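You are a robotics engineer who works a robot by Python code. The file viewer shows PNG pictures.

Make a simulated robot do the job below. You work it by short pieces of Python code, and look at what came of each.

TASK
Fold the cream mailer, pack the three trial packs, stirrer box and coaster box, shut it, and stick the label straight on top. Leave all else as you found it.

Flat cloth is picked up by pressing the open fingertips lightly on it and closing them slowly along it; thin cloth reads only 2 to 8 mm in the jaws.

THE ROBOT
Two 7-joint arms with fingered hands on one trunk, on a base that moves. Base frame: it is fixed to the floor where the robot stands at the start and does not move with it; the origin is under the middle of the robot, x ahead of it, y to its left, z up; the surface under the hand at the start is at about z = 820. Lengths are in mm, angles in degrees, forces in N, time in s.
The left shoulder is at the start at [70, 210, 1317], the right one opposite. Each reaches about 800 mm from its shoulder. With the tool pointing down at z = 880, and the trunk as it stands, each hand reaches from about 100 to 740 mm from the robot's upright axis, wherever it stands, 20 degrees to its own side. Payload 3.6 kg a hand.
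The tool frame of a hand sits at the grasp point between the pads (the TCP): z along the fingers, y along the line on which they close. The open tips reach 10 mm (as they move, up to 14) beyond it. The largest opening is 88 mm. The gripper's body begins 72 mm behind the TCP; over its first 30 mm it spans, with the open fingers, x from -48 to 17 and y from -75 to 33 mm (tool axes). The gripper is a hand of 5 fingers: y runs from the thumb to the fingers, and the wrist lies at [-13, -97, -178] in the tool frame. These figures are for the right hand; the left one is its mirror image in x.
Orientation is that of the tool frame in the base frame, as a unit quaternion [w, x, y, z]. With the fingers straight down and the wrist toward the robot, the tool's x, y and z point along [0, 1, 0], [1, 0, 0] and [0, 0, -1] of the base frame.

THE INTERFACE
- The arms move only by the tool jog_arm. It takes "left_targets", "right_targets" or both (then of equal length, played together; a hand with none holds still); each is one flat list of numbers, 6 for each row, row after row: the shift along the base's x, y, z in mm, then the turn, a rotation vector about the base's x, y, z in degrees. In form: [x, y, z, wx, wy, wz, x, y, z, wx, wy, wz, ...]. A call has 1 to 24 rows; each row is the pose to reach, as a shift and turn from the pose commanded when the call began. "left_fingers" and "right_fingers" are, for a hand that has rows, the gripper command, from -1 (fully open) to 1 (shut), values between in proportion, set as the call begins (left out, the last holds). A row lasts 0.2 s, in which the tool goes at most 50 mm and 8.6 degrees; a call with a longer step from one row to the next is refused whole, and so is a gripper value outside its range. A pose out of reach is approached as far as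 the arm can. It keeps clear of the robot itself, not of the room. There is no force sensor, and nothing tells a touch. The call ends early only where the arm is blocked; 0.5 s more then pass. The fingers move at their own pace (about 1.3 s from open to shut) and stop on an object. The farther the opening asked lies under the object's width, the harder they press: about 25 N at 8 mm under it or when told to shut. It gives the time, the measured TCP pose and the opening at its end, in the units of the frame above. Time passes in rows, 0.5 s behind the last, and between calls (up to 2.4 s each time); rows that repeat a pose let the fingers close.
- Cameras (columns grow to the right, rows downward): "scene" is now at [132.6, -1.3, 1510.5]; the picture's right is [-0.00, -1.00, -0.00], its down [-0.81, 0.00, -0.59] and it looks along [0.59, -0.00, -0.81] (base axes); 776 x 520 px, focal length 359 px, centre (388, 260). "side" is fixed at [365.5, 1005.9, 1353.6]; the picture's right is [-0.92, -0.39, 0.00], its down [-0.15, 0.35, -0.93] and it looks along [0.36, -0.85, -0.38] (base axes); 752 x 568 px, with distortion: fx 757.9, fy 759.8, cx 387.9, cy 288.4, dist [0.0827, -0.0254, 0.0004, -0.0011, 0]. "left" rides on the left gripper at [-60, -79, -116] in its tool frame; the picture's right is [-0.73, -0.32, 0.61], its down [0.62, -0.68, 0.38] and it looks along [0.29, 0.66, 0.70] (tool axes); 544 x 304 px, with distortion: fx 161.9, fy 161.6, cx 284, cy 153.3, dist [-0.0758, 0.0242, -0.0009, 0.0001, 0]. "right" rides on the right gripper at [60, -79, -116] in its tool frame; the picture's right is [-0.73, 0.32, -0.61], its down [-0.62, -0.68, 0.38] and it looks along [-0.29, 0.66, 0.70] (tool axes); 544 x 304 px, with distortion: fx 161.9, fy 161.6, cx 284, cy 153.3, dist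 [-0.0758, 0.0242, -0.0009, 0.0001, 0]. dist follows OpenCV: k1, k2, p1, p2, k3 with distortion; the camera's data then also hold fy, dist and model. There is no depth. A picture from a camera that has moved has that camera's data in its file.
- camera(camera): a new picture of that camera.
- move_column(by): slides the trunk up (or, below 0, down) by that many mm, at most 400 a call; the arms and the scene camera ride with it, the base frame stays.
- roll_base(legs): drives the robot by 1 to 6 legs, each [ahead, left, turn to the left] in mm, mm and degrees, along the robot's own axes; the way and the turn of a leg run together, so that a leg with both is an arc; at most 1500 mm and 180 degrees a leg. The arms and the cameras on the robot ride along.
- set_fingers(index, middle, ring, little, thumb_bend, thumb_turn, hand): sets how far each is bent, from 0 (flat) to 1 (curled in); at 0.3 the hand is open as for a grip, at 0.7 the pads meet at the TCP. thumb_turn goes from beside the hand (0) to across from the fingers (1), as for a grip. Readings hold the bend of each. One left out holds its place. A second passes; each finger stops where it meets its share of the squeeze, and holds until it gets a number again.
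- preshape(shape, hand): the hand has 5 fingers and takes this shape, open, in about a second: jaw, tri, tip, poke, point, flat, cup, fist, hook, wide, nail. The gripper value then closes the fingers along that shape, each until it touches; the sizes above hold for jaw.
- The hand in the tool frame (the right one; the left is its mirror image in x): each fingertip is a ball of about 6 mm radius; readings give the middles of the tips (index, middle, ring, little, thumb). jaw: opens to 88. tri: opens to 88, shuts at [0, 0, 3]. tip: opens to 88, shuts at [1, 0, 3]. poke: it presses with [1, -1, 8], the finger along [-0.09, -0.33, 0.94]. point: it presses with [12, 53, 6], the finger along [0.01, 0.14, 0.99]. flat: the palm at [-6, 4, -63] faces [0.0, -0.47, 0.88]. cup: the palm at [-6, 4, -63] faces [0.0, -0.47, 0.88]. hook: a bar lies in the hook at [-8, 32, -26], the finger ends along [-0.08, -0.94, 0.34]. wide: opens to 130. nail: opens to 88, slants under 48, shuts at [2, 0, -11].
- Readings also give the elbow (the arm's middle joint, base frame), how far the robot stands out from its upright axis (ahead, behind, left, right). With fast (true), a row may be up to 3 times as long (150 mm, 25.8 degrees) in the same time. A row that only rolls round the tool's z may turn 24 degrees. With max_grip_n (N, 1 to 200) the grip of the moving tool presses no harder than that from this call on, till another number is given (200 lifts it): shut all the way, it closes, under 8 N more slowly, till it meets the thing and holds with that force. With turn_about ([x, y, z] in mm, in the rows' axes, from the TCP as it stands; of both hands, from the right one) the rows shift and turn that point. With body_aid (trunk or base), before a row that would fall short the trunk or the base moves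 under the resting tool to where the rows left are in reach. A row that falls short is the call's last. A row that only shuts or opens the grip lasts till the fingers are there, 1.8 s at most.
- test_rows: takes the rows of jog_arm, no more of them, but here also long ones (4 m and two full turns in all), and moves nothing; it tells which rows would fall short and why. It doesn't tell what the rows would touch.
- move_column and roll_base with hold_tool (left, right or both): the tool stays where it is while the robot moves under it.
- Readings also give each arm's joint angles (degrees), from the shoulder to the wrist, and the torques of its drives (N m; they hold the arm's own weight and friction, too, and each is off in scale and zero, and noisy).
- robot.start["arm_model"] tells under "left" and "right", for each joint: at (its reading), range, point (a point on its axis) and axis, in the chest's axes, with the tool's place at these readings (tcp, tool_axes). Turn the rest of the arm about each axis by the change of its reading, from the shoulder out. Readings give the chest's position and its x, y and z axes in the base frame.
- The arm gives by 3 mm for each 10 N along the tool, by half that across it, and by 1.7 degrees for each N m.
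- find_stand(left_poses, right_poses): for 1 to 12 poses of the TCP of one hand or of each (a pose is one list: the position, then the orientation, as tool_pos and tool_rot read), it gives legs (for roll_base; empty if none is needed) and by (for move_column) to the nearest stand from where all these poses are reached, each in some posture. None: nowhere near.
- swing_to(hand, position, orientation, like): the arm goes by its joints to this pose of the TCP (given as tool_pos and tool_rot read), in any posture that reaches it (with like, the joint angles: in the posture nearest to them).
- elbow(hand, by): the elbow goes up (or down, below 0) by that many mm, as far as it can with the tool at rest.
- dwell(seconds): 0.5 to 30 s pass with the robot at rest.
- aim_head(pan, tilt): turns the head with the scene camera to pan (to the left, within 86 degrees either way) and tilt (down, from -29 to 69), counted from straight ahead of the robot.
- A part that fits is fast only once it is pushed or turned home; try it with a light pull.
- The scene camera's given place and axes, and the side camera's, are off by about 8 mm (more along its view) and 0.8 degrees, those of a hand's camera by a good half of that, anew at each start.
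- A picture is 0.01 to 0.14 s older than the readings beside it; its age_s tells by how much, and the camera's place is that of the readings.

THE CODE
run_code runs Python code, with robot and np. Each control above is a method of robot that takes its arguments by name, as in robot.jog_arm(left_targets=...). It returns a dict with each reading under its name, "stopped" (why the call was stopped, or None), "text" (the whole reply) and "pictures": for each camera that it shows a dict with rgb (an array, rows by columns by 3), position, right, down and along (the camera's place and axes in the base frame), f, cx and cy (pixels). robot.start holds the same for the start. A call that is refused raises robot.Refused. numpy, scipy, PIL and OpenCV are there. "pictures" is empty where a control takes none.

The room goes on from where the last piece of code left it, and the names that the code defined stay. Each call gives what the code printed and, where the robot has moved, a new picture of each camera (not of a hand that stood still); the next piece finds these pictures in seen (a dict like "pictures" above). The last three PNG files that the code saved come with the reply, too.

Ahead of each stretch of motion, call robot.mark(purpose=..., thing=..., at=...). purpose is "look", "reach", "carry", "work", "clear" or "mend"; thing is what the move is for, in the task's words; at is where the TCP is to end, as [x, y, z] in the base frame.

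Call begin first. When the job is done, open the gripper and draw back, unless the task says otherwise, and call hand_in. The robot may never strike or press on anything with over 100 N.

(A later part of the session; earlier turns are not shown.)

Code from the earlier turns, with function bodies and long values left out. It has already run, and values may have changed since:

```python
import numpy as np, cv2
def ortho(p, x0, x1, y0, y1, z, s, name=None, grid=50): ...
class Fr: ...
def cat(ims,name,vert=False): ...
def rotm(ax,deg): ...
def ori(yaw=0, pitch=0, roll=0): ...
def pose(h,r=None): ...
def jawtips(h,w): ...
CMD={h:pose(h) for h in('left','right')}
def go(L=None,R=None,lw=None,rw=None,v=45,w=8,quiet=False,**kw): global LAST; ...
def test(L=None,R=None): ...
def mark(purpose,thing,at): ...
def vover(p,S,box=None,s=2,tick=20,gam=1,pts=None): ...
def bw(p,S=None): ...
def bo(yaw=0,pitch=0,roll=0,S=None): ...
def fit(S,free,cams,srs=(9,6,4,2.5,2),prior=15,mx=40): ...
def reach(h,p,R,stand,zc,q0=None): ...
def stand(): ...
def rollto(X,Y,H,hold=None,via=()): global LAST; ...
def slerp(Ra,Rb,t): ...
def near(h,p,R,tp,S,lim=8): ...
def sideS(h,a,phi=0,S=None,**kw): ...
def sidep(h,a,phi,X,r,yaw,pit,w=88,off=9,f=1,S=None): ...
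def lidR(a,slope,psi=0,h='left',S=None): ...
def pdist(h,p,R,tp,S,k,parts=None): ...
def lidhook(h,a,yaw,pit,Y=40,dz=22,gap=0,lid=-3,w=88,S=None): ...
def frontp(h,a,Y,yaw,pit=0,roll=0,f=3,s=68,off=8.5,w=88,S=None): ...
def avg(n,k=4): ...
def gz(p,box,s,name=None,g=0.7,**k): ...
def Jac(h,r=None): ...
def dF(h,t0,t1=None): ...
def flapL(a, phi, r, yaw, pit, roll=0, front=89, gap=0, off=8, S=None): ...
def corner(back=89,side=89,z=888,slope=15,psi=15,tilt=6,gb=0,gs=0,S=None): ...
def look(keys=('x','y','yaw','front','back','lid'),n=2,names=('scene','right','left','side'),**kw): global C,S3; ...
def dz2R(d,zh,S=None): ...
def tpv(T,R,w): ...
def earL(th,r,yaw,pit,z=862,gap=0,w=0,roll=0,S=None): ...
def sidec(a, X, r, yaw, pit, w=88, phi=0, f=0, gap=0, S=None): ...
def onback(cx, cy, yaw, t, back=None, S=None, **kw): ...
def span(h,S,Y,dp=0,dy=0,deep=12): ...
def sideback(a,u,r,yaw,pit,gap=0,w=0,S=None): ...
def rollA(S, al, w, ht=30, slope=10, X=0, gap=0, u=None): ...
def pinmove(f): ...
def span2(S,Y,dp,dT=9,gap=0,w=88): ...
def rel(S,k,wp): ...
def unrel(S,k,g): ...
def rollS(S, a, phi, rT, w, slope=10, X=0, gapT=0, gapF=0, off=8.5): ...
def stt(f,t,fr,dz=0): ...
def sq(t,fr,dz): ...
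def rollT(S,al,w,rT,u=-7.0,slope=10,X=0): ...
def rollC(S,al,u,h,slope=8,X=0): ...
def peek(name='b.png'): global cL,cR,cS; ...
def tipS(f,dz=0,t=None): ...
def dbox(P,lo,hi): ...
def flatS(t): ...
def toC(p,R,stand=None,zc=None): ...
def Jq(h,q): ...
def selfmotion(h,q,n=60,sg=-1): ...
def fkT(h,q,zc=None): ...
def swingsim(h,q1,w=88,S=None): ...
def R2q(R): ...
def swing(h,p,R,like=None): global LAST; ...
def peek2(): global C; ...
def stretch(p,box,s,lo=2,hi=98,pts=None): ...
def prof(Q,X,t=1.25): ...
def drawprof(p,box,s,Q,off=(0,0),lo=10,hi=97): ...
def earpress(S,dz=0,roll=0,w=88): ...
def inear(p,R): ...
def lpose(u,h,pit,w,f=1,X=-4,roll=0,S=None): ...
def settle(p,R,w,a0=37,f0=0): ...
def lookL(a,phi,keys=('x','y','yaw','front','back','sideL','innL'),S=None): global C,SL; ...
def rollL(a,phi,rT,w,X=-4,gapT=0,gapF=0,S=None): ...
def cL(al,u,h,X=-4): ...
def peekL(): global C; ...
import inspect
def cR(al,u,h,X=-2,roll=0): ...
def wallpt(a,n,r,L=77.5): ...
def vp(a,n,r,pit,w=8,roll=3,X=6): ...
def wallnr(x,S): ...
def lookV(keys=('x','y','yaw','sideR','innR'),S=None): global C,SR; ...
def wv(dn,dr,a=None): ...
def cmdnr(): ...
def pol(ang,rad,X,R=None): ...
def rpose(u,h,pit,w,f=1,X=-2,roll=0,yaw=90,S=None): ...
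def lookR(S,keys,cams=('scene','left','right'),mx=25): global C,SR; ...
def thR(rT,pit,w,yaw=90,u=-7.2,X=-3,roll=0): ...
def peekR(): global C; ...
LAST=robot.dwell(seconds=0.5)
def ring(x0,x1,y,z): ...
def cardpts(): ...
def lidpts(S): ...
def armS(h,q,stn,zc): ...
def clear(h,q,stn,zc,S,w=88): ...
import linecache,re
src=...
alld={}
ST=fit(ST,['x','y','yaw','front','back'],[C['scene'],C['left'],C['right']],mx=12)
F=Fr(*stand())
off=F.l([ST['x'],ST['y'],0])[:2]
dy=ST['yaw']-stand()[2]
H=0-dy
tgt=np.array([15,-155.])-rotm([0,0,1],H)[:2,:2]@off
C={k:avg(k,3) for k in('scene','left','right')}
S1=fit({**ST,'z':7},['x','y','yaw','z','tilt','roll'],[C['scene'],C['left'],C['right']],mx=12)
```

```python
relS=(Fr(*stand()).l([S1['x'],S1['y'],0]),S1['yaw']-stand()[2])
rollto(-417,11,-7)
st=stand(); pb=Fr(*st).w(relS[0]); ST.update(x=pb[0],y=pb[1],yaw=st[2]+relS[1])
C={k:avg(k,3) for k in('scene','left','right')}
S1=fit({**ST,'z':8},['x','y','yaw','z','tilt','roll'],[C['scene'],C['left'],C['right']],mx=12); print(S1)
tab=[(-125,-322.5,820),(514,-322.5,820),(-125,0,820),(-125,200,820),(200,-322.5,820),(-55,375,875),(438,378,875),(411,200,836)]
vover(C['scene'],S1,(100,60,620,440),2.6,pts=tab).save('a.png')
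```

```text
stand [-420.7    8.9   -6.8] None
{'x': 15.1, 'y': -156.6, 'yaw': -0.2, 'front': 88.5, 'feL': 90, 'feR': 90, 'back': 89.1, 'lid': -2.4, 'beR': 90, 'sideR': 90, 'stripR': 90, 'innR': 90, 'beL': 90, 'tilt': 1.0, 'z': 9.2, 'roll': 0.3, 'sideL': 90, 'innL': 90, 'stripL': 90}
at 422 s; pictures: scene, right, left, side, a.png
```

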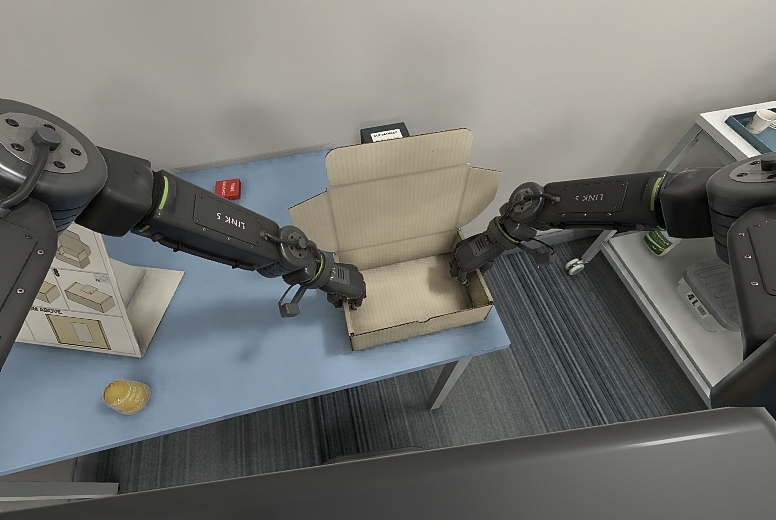

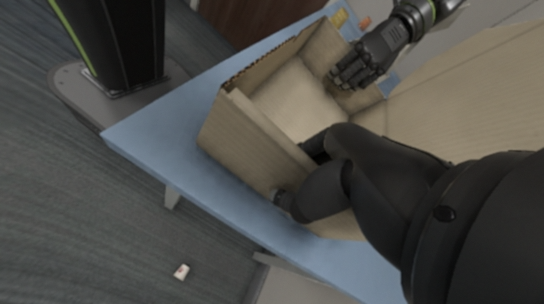

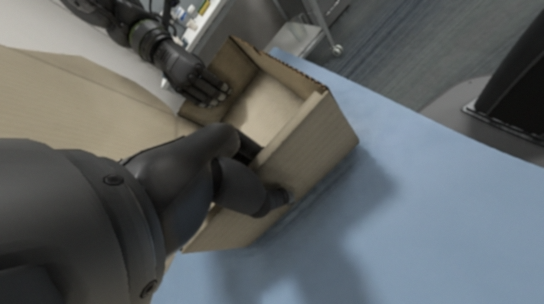

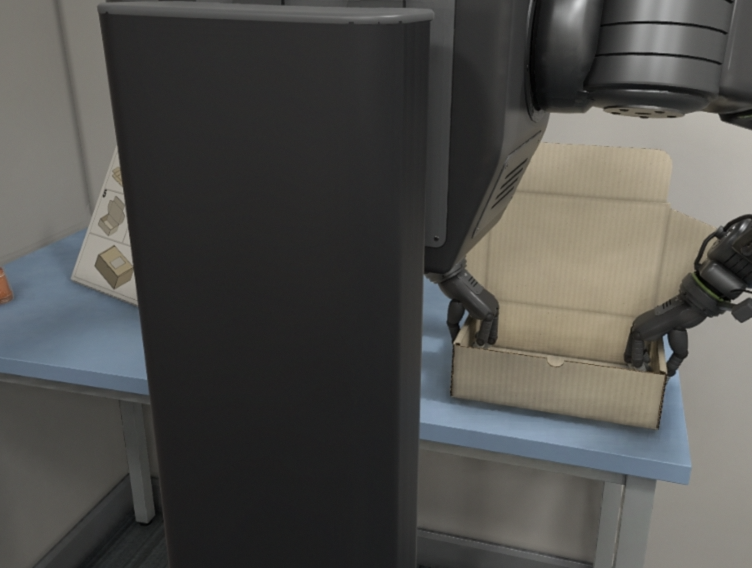

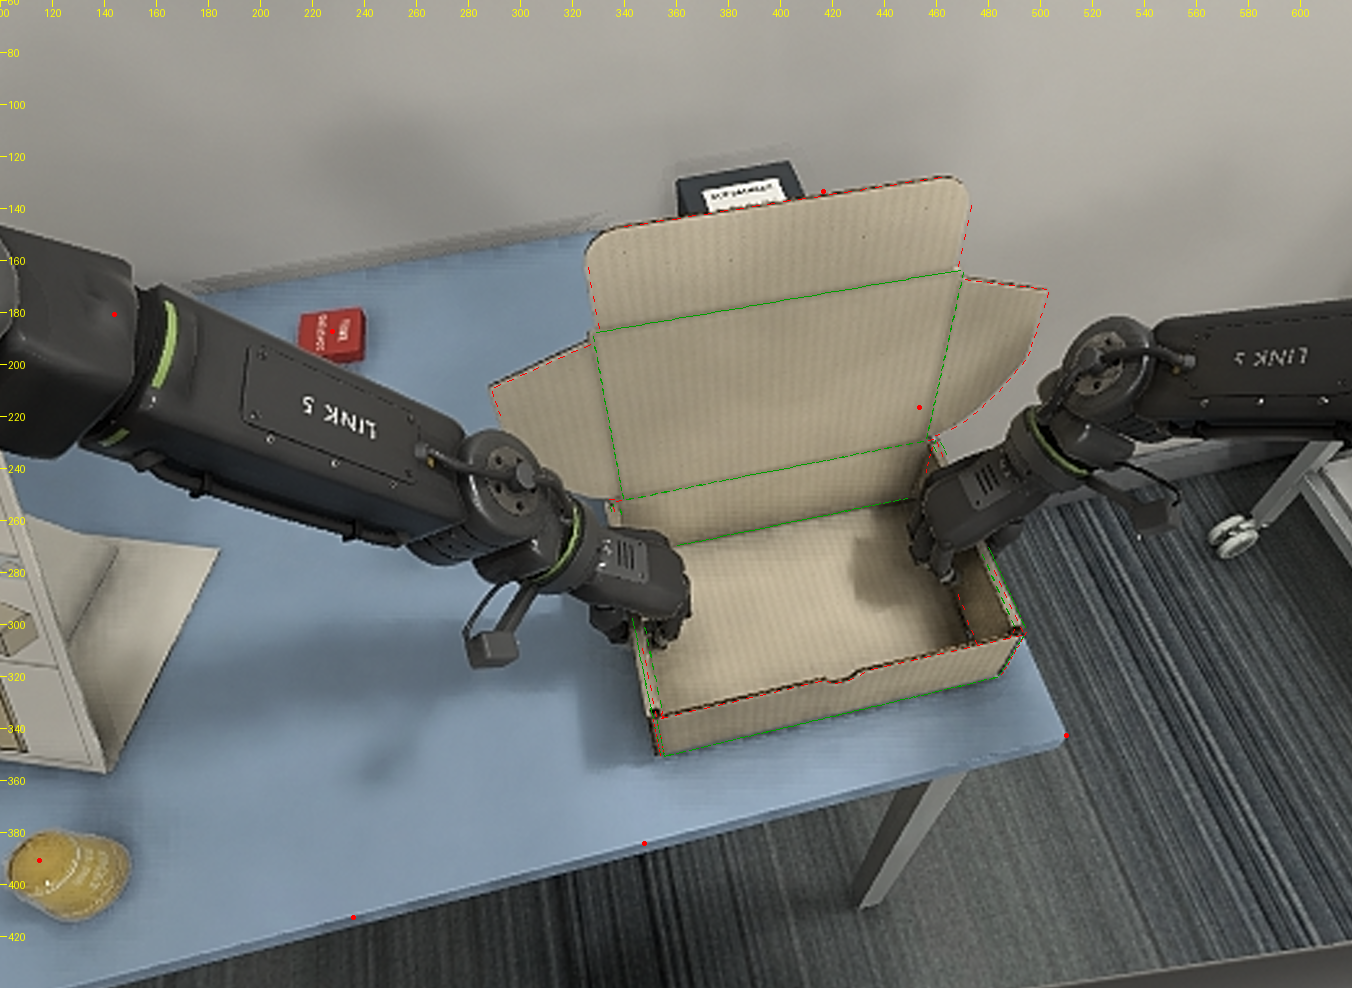

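```python
ST.update(x=S1['x'],y=S1['y'],yaw=S1['yaw'])
mark('carry','cream mailer',CMD['right'][0]+[0,0,-8])
go(L=[(CMD['left'][0]+[0,0,-8.5],CMD['left'][1])],R=[(CMD['right'][0]+[0,0,-8],CMD['right'][1])],v=4.5,quiet=True)
go(L=[CMD['left']]*2,R=[CMD['right']]*2,lw=40,rw=40)
C={k:avg(k,5) for k in('scene','left','right','side')}
ST=fit(ST,['x','y','yaw','front','back'],[C['scene'],C['left'],C['right']],mx=12); print(ST)
cat([gz(C['scene'],(440,250,510,335),8,None),gz(C['scene'],(320,270,380,355),8,None),gz(C['side'],(590,310,700,440),5,None)],'a.png')
cat([gz(C['right'],(190,10,400,200),4,None),gz(C['left'],(170,20,380,210),4,None)],'c.png')
```

```text
left p [ 10.9 -29.5 852.8] ypr [-97.4  -4.2   0.1] err [-0.5 -0.1  0.8] [ 0.1 -0.1 -0. ] w 39.6 q [87, 11, -145, 86, -17, 8, 95]
right p [  11.7 -282.   850.1] ypr [90.7 -4.  -0.1] err [-0.9  3.7  0. ] [ 0.2 -0.2  0. ] w 39.6 q [74, 45, -121, 74, -43, 41, 80]
{'x': 15.6, 'y': -155.4, 'yaw': -0.4, 'front': 88.0, 'feL': 90, 'feR': 90, 'back': 89.0, 'lid': -2.4, 'beR': 90, 'sideR': 90, 'stripR': 90, 'innR': 90, 'beL': 90, 'tilt': 0, 'z': 0, 'roll': 0, 'sideL': 90, 'innL': 90, 'stripL': 90}
at 425 s; pictures: scene, right, left, side, a.png, c.png
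```

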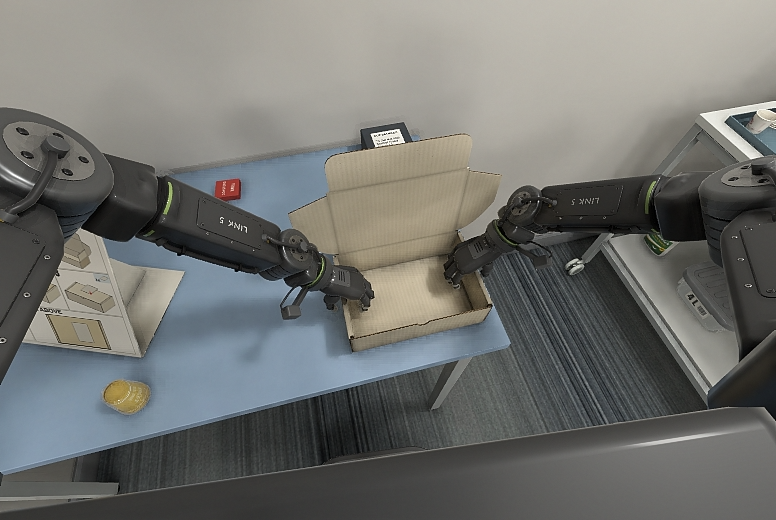

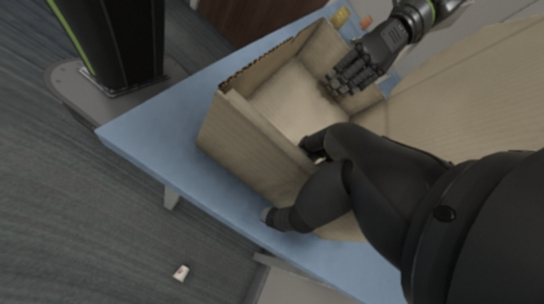

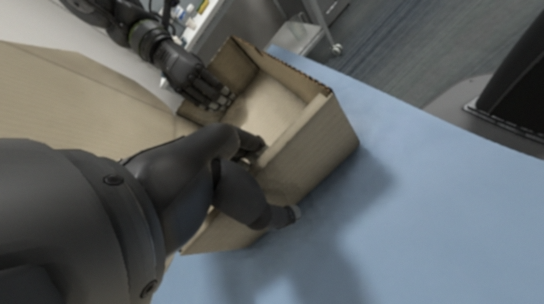

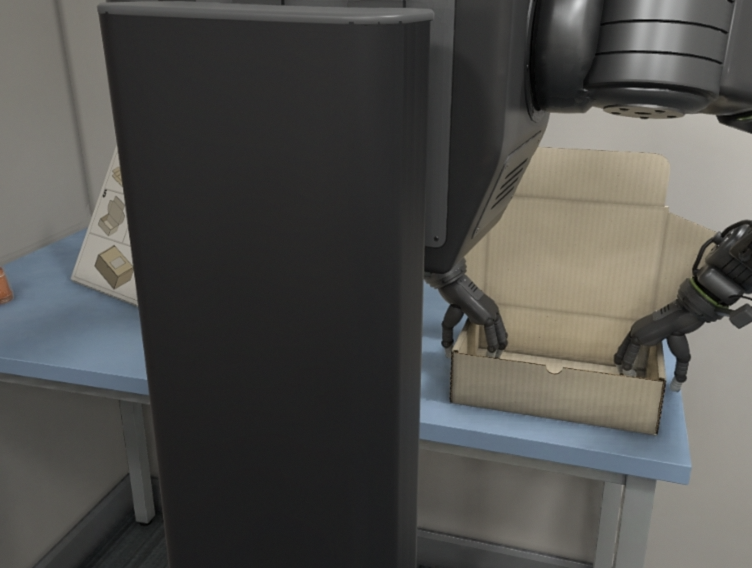

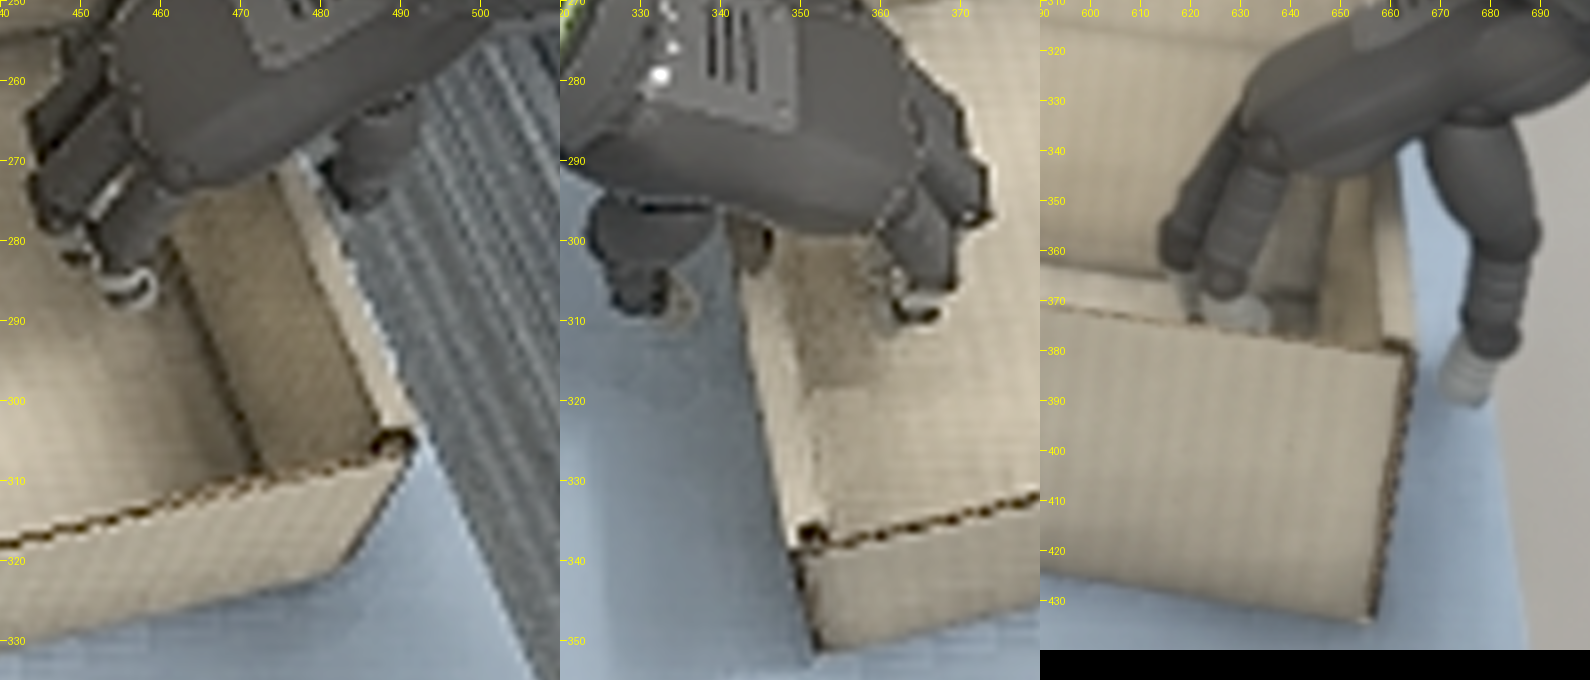

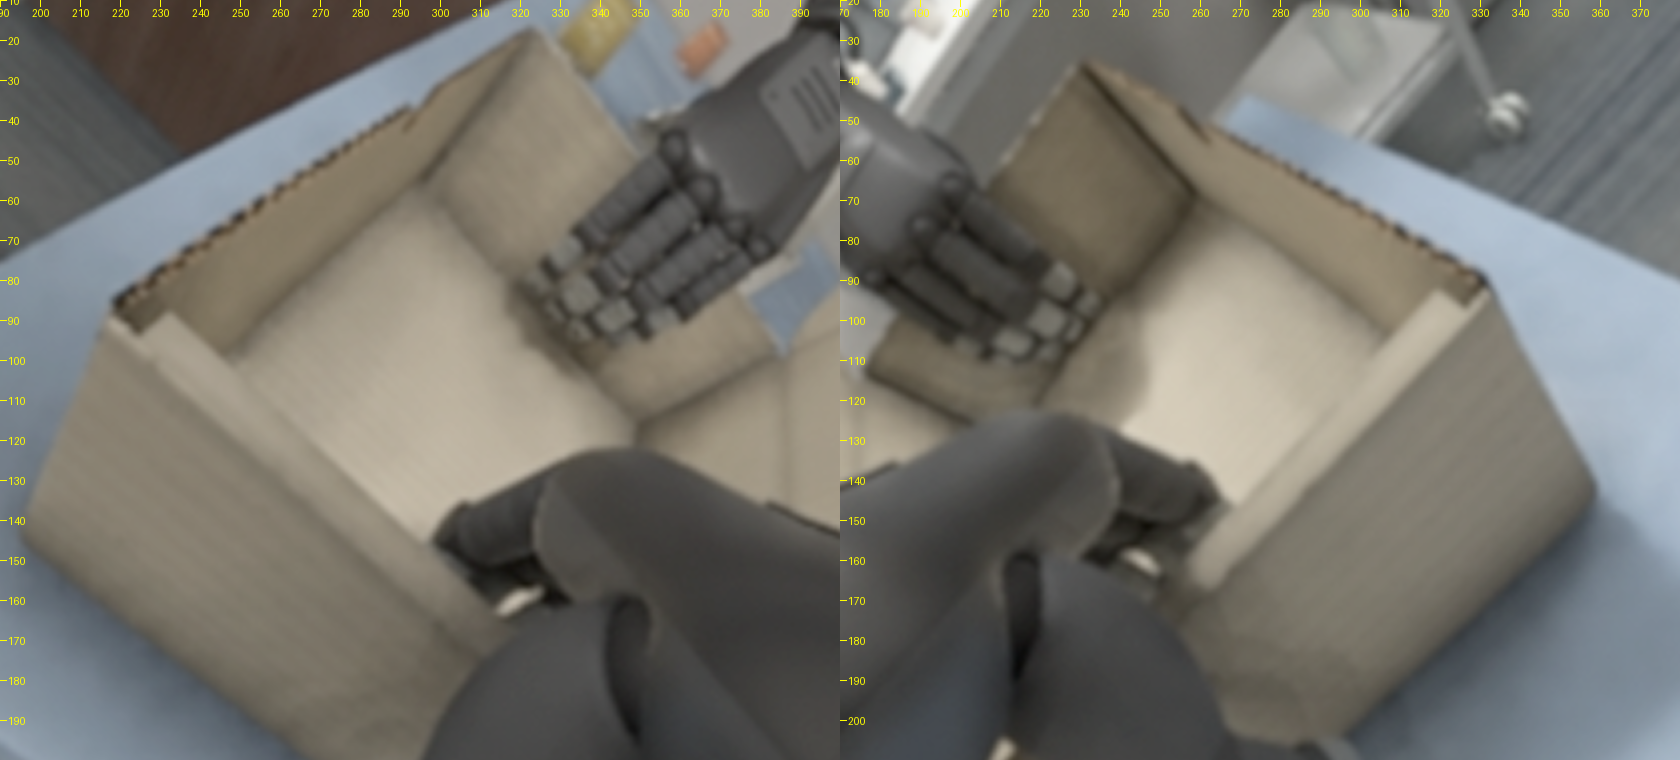

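```python
c=C['scene']
cat([gz(c,(95,370,160,425),11,None,g=0.9),ortho(c,-110,0,320,430,875,5.5,grid=20),ortho(c,-110,0,320,430,822,5.5,grid=20)],'a.png')
pYh=np.array([-75,362,945.]); RY=ori(28,0)
for q0 in([30,30,-40,100,20,-60,30],):
    print(reach('left',pYh,RY,st,1319,q0=q0),reach('left',np.array([-55,375,846.]),RY,st,1319,q0=q0),reach('left',bw([20,5,848]),ori(-20,0),st,1319,q0=q0))
    print(reach('right',Fr(*st).w([330,-230,1020]),ori(st[2],0),st,1319,q0=q0))
```

```text
(np.float64(8.496083534886793), [11, 95, -65, 136, 5, -61, 117]) (np.float64(26.2132951202994), [-9, 77, -47, 115, -2, -55, 111]) (np.float64(16.59451569521724), [44, 3, -87, 75, 10, -64, 73])
(np.float64(-29.124414184744925), [35, 78, -67, 144, 29, -67, 74])
at 425 s; pictures: a.png
```

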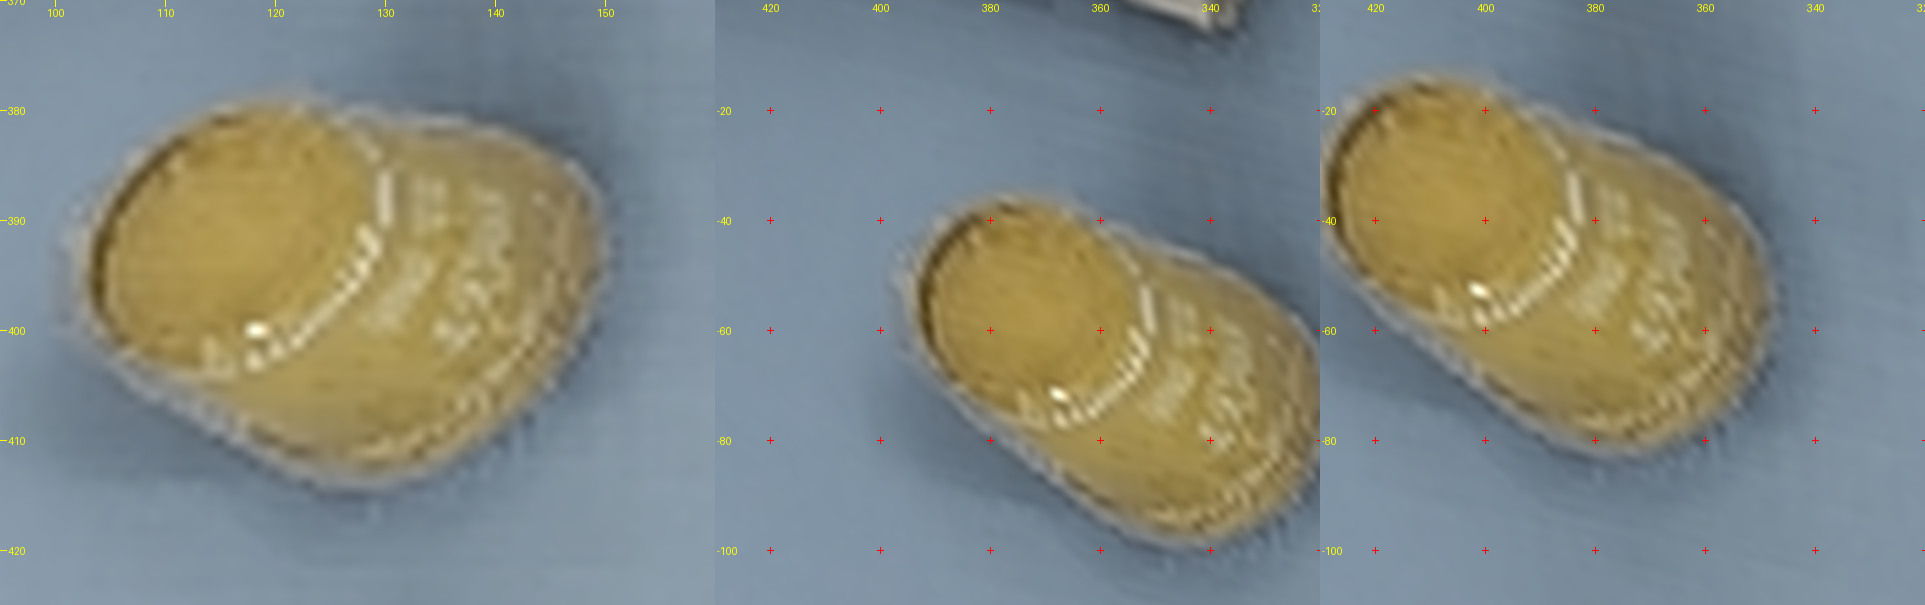

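```python
for hd in(-10,0,15,30):
    for pit in(0,10):
        print(hd,pit,reach('left',np.array([-56,374,935.]),ori(hd,pit),st,1319,q0=[20,40,-40,110,20,-60,30]),reach('left',np.array([-56,374,850.]),ori(hd,pit),st,1319,q0=[20,40,-40,110,20,-60,30]))
for hd in(-35,-20,-5):
    for pit in(0,10):
        print('box',hd,pit,reach('left',bw([20,5,935]),ori(hd,pit),st,1319),reach('left',bw([20,5,850]),ori(hd,pit),st,1319))
for x,y,z,pit in((420,-260,1000,20),(400,-240,1050,40),(380,-220,1100,50)):
    print(x,y,z,reach('right',Fr(*st).w([x,y,z]),ori(st[2]+10,pit),st,1319))
```

```text
-10 0 (np.float64(20.673813193073883), [18, 100, -73, 123, -7, -22, 97]) (np.float64(34.63024159227312), [-3, 85, -58, 109, -20, -22, 103])
-10 10 (np.float64(21.01082376880015), [22, 99, -84, 123, -43, -28, 128]) (np.float64(36.00870930452881), [-9, 84, -57, 108, -53, -29, 132])
0 0 (np.float64(18.069644204357473), [16, 99, -72, 126, -4, -32, 102]) (np.float64(32.2091216933736), [-3, 84, -57, 112, -15, -31, 106])
0 10 (np.float64(17.738185761733376), [16, 98, -79, 126, -32, -39, 124]) (np.float64(32.97579757630125), [-10, 83, -56, 111, -40, -38, 126])
15 0 (np.float64(15.071544799886937), [14, 96, -68, 129, 1, -46, 109]) (np.float64(29.461129036861564), [-5, 81, -54, 115, -8, -44, 109])
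15 10 (np.float64(14.014988395764817), [12, 95, -73, 130, -19, -54, 123]) (np.float64(29.590256002355417), [-15, 78, -49, 114, -27, -50, 120])
30 0 (np.float64(13.412524068845215), [9, 92, -61, 131, 8, -60, 116]) (np.float64(24.06970290158751), [-8, 77, -48, 116, -1, -57, 113])
30 10 (np.float64(12.05662329121401), [3, 90, -61, 132, -8, -69, 124]) (np.float64(21.525279295114743), [-32, 62, -20, 116, -18, -59, 105])
box -35 0 (np.float64(20.41143393942066), [66, 10, -101, 91, 30, -61, 72]) (np.float64(25.666177366551942), [44, 7, -84, 77, 15, -55, 56])
box -35 10 (np.float64(18.27075826822354), [49, 13, -86, 96, 9, -63, 64]) (np.float64(30.716867386356228), [31, 8, -73, 81, -4, -50, 53])
box -20 0 (np.float64(14.038271671724104), [74, 4, -110, 90, 33, -67, 94]) (np.float64(16.375286692141486), [45, 3, -88, 75, 10, -65, 74])
box -20 10 (np.float64(10.382179648496873), [17, -4, -51, 94, -19, -71, 40]) (np.float64(21.40356358449955), [23, 1, -64, 78, -18, -60, 59])
box -5 0 (np.float64(9.524377647101744), [80, -4, -119, 86, 42, -71, 113]) (np.float64(8.818367887857477), [53, -1, -99, 71, 17, -72, 95])
box -5 10 (np.float64(6.921266905859937), [11, -14, -45, 89, -36, -74, 47]) (np.float64(14.568789705512613), [17, -8, -55, 73, -33, -66, 66])
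420 -260 1000 (np.float64(10.179968069225282), [5, 78, -44, 134, -7, -43, 80])
400 -240 1050 (np.float64(3.0916776219402777), [-11, 80, -39, 141, -48, -51, 106])
380 -220 1100 (np.float64(-14.028592571529877), [-9, 81, -48, 144, -68, -59, 116])
at 425 s; pictures: none, as the robot has not moved
```

```python
mark('clear','cream mailer',CMD['right'][0]+[-25,0,95])
for h in('left','right'): CMD[h]=pose(h)
up=lambda h:[(CMD[h][0]+[0,0,62],CMD[h][1],32),(CMD[h][0]+[-25,0,95],CMD[h][1],40)]
go(L=up('left'),R=up('right'))
pYh=np.array([-62,372,915.]); RY=ori(0,0)
m,qL=reach('left',pYh,RY,st,1319,q0=[20,40,-40,110,20,-60,30]); print(m,qL); swingsim('left',qL,70)
pP=Fr(*st).w([270,-370,950]); RP=ori(st[2]-10,0)
m,qR=reach('right',pP,RP,st,1319); print(m,qR,pP); swingsim('right',qR,40)
```

```text
left p [-14.  -29.1 949. ] ypr [-97.4  -4.2   0.1] err [0.1 0.3 1.2] [0. 0. 0.] w 39.6 q [104, 12, -148, 105, -25, 3, 113]
right p [ -11.6 -283.3  945.8] ypr [90.7 -4.  -0.1] err [ 1.7 -1.4  0.7] [0. 0. 0.] w 39.6 q [88, 57, -123, 95, -54, 44, 96]
20.11185700880101 [12, 96, -70, 124, -10, -33, 106]
   [-19. -29. 951.] [-97.  -4.   0.] [] middle/middle 144
   [-51. -53. 945.] [-87.   8.  -8.] [] middle/middle 131
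   [-57. -55. 944.] [-75.  15. -17.] ['front:thumb+26', 'feL:thumb-28', 'sideL:thumb-26', 'stripL:thumb-26', 'innL:thumb+28'] index/index 135
   [-47. -29. 938.] [-61.  17. -24.] ['front:thumb+30', 'sideL:thumb-28', 'stripL:thumb-28'] index/middle 164
   [-33.  24. 924.] [-45.  15. -27.] [] index/middle 224
   [-26. 100. 907.] [-29.  10. -26.] [] index/middle 310
   [-30. 191. 896.] [-15.   5. -21.] [] index/middle 409
   [-43. 285. 899.] [ -6.   2. -11.] [] cam/index 490
   [-57. 371. 921.] [-0.  1. -0.] [] cam/index 544
5.39647176606519 [15, 102, -79, 139, -14, -45, 111] [-196.26 -390.36  950.  ]
   [ -17. -282.  949.] [91. -4. -0.] [] middle/ring 146
   [ -37. -254.  935.] [78.  5.  0.] ['feR:thumb+26', 'sideR:thumb+24', 'stripR:thumb-23', 'innR:thumb-23'] index/middle 128
   [ -53. -243.  930.] [64. 12.  3.] ['front:thumb+17', 'feR:thumb+24', 'sideR:thumb+24', 'stripR:thumb-20', 'innR:thumb-20'] index/index 125
   [ -67. -248.  929.] [50. 15.  7.] ['front:thumb-15', 'feR:thumb+23', 'sideR:thumb+24', 'stripR:thumb-22', 'innR:thumb-22'] index/index 138
   [ -84. -266.  930.] [35. 14. 10.] ['front:thumb-29', 'feR:ring+30', 'sideR:ring+29', 'stripR:ring-27', 'innR:ring-27'] index/index 164
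   [-105. -294.  931.] [20. 11. 11.] ['front:middle-25', 'feR:middle-27', 'sideR:middle-25', 'stripR:middle-26', 'innR:middle+28'] index/index 201
   [-132. -327.  934.] [ 6.  7. 10.] [] index/index 244
   [-165. -360.  940.] [-6.  3.  6.] [] index/index 289
   [-202. -392.  953.] [-17.  -0.  -1.] [] cam/index 321
at 426 s; pictures: scene, right, left, side
```

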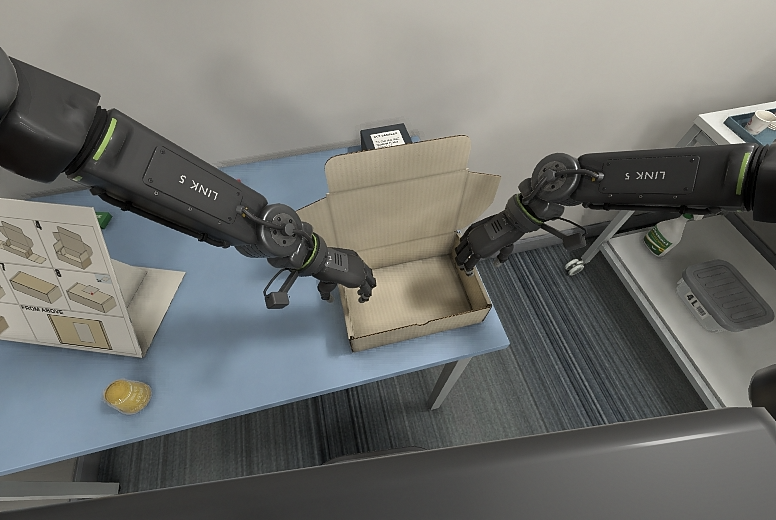

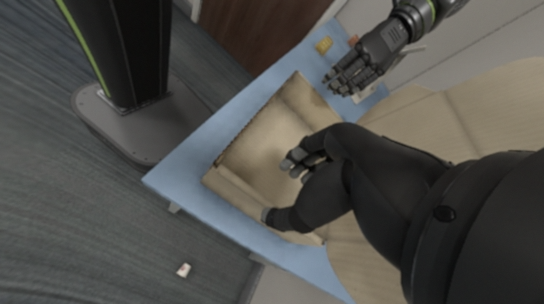

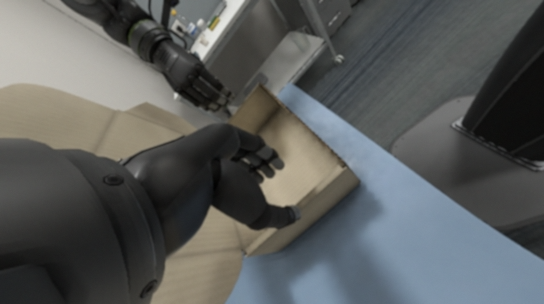

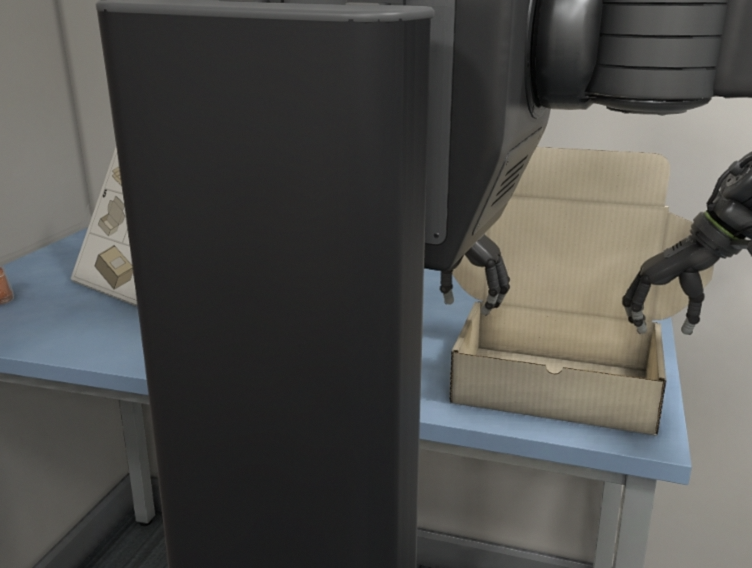

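```python
pP=Fr(*st).w([265,-400,975]); RP=ori(st[2]-5,5)
m,qR=reach('right',pP,RP,st,1319); print(m,qR)
mark('clear','cream mailer',pP)
swing('right',pP,RP,qR)
pYh=np.array([-62,372,935.]); RY=ori(0,0)
mark('reach','yellow trial pack',pYh)
swing('left',pYh,RY,qL)
C={k:avg(k,3) for k in('scene','left')}
def circ(c,r,z,n=16): return [(c[0]+r*np.cos(a),c[1]+r*np.sin(a),z) for a in np.linspace(0,2*np.pi,n,endpoint=False)]
gz(C['left'],(130,100,400,304),4.5,'c.png',pts=circ((-56,374),21.5,875)+circ((-56,374),27.5,821))
```

```text
6.674318951437044 [29, 110, -93, 137, -29, -34, 118]
None target [-204.8 -419.6  975. ]
right p [-205.2 -420.5  974. ] ypr [-11.7   4.7  -0. ] err [0. 0. 0.] [0. 0. 0.] w 39.6 q [30, 110, -95, 137, -30, -34, 118]
None target [-62. 372. 935.]
left p [-62.2 372.5 935.2] ypr [-0.  -0.1 -0.1] err [0. 0. 0.] [0. 0. 0.] w 39.6 q [16, 99, -74, 127, -8, -33, 105]
at 432 s; pictures: scene, right, left, side, c.png
```

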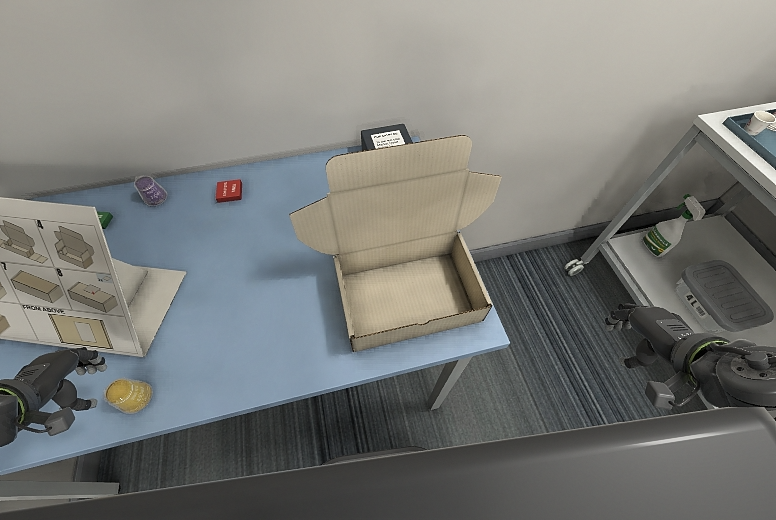

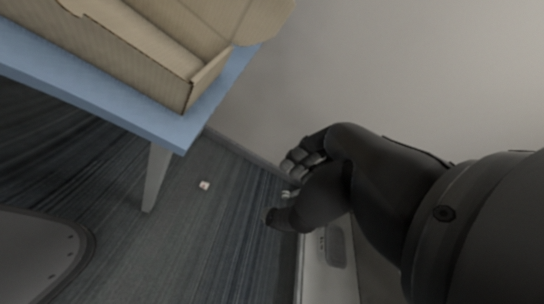

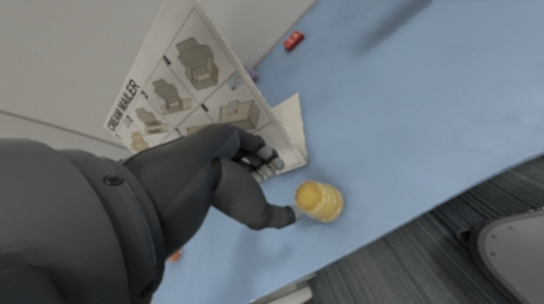

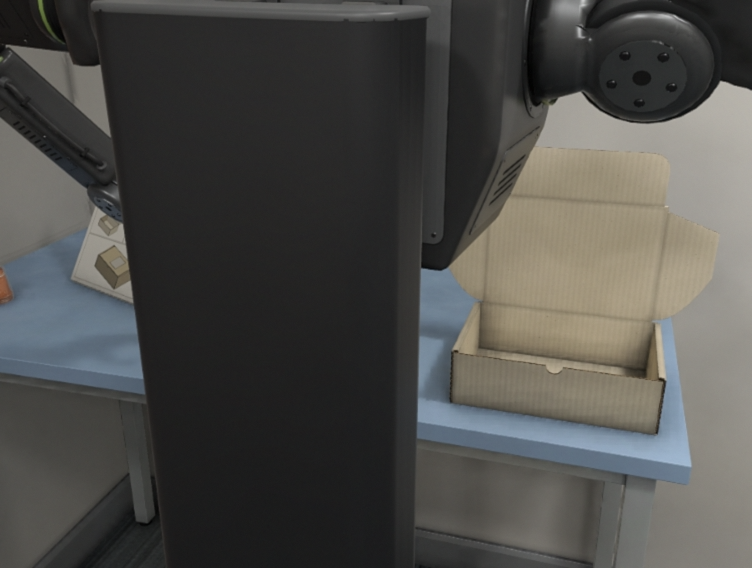

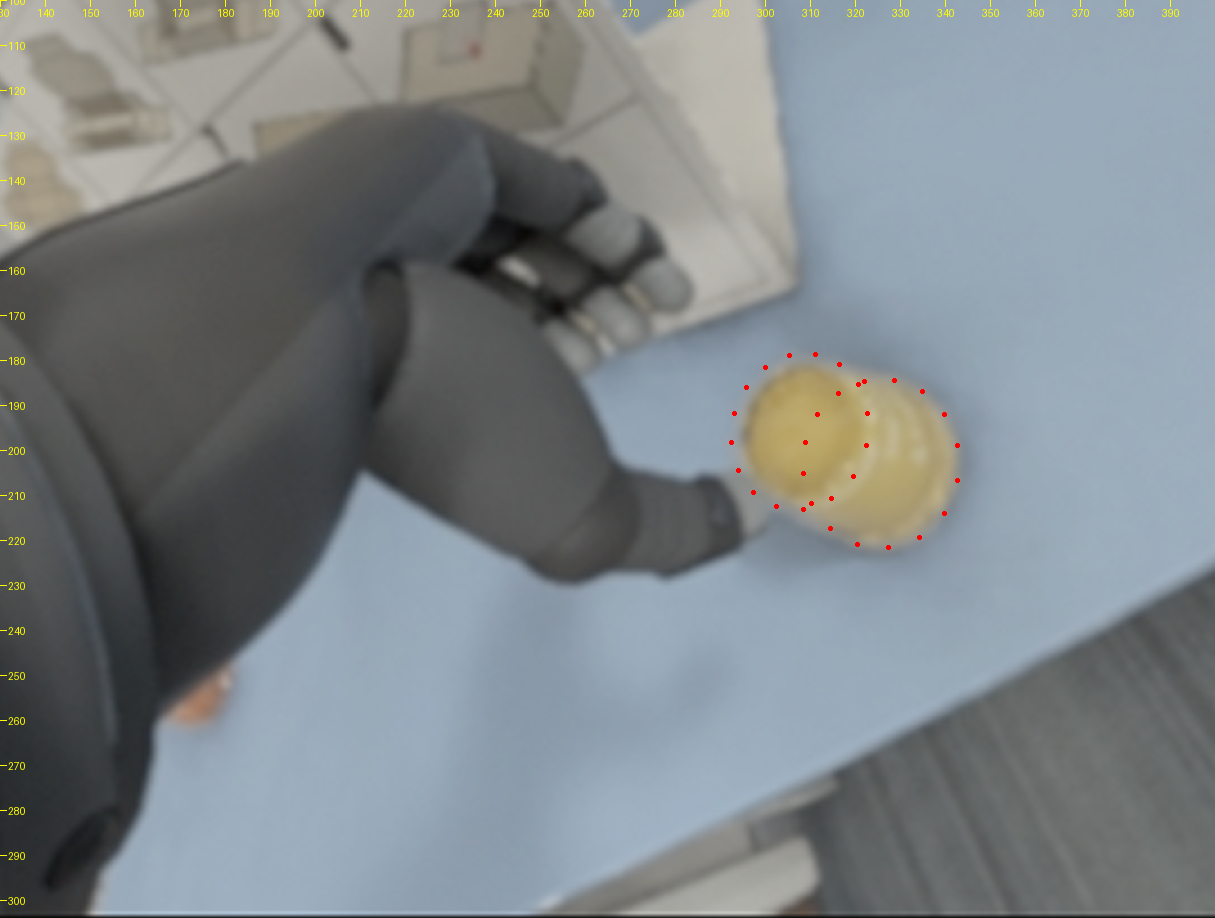

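```python
pY=np.array([-56,372,851.])
mark('reach','yellow trial pack',pY)
go(L=[(pY+[-1,0,42],RY,22),(pY+[0,0,14],RY,20),(pY,RY,14)],lw=72,quiet=True)
go(L=[CMD['left']],lw=0,max_grip_n=10)
print(LAST['left_fingertips'])
mark('carry','yellow trial pack',bw([22,5,852]))
tq0=list(LAST['left_joint torques'])
go(L=[(pY+[0,0,14],RY,14),(pY+[-4,-8,50],RY,36)])
print(LAST['left_fingertips'])
C={k:avg(k,2) for k in('scene','left')}
cat([gz(C['left'],(170,100,350,260),5,None),gz(C['scene'],(30,320,190,440),5,None)],'c.png')
```

```text
left p [-55.2 372.1 851.7] ypr [-0.  -0.1 -0.1] err [0.8 0.1 0.7] [-0.1  0.1 -0. ] w 40.0 q [14, 85, -76, 112, -17, -32, 109]
[[-5.9, 26.8, 3.1], [9.1, 27.8, 4.0], [22.7, 21.3, 0.1], [35.5, 22.6, -10.2], [0.6, -27.6, 2.6]]
left p [-60.1 362.3 900.8] ypr [-0.  -0.1  0. ] err [-0.1 -1.7 -0.2] [ 0.   0.1 -0. ] w 39.3 q [15, 92, -74, 122, -11, -35, 106]
[[-5.4, 24.3, 3.2], [9.3, 27.3, 4.0], [23.1, 20.8, -0.5], [36.9, 21.9, -10.5], [-0.2, -27.5, 2.9]]
at 436 s; pictures: scene, left, side, c.png
```

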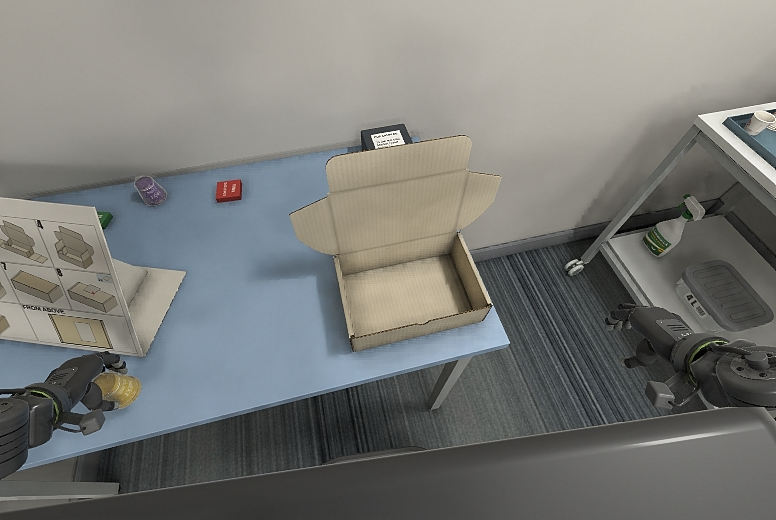

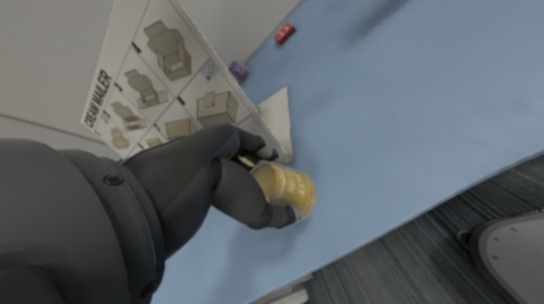

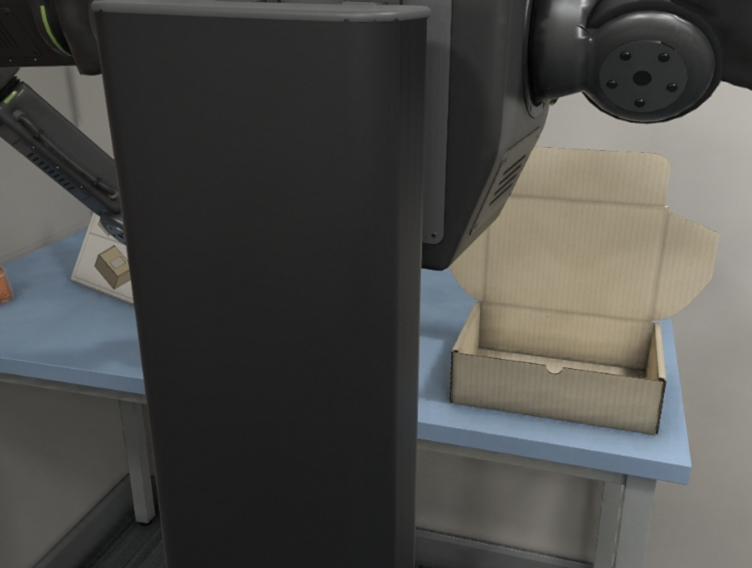

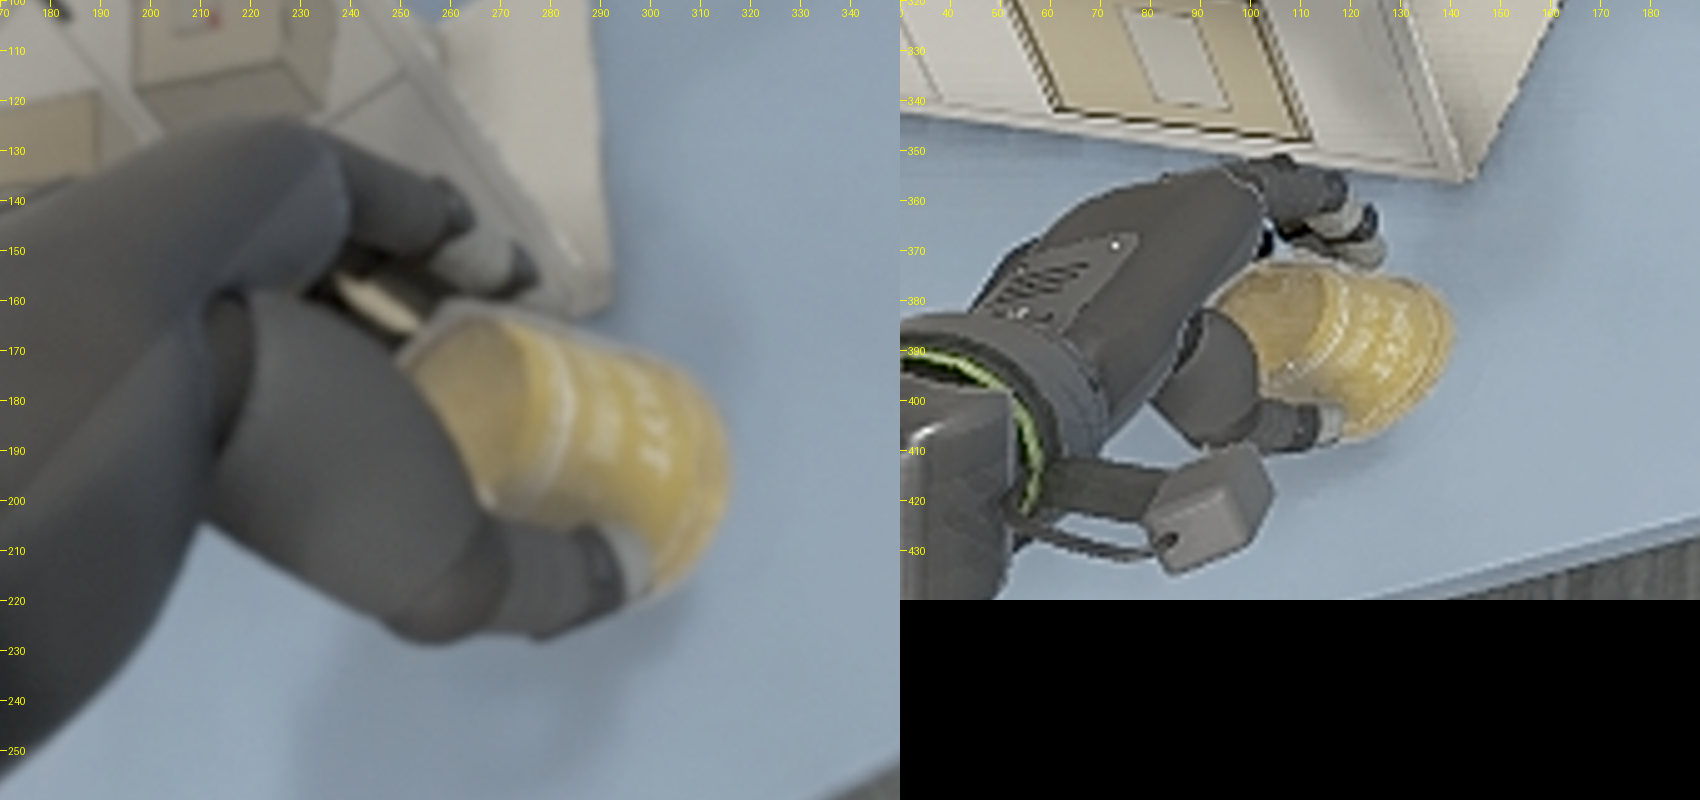

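```python
Rp=bo(-17,0); pp=bw([18,2,853.3])
for z in(0,40,80): print(near('left',pp+[0,0,z],Rp,jawtips('left',60),ST,12))
path=[([-60,270,945],ori(-5,0)),([-20,60,955],ori(-14,0)),(pp+[0,25,100],Rp),(pp+[0,3,75],Rp,30),(pp+[0,0,14],Rp,30),(pp,Rp,7)]
test(L=path)
mark('carry','yellow trial pack',pp)
go(L=path)
C={k:avg(k,2) for k in('scene','left')}
cat([gz(C['left'],(150,60,400,280),3.6,None),gz(C['scene'],(320,220,510,360),5,None)],'c.png'); print(LAST['left_fingertips'])
```

```text
[]
[]
[]
every row is in reach
left fingertips at the last pose, as now bent (base frame): [[504.0, -3.0, 850.0], [518.0, -8.0, 849.0], [532.0, -4.0, 853.0], [545.0, -8.0, 863.0], [519.0, 47.0, 851.0]]
left p [  35.4 -154.9  853.6] ypr [-17.7   0.2   0. ] err [ 1.8 -1.3  0.3] [-0.  -0.2 -0.3] w 38.9 q [58, 1, -106, 76, 20, -63, 92]
[[-5.4, 24.3, 3.2], [9.3, 27.3, 4.0], [23.1, 20.8, -0.5], [36.9, 21.9, -10.5], [-0.2, -27.5, 2.9]]
at 441 s; pictures: scene, left, side, c.png
```

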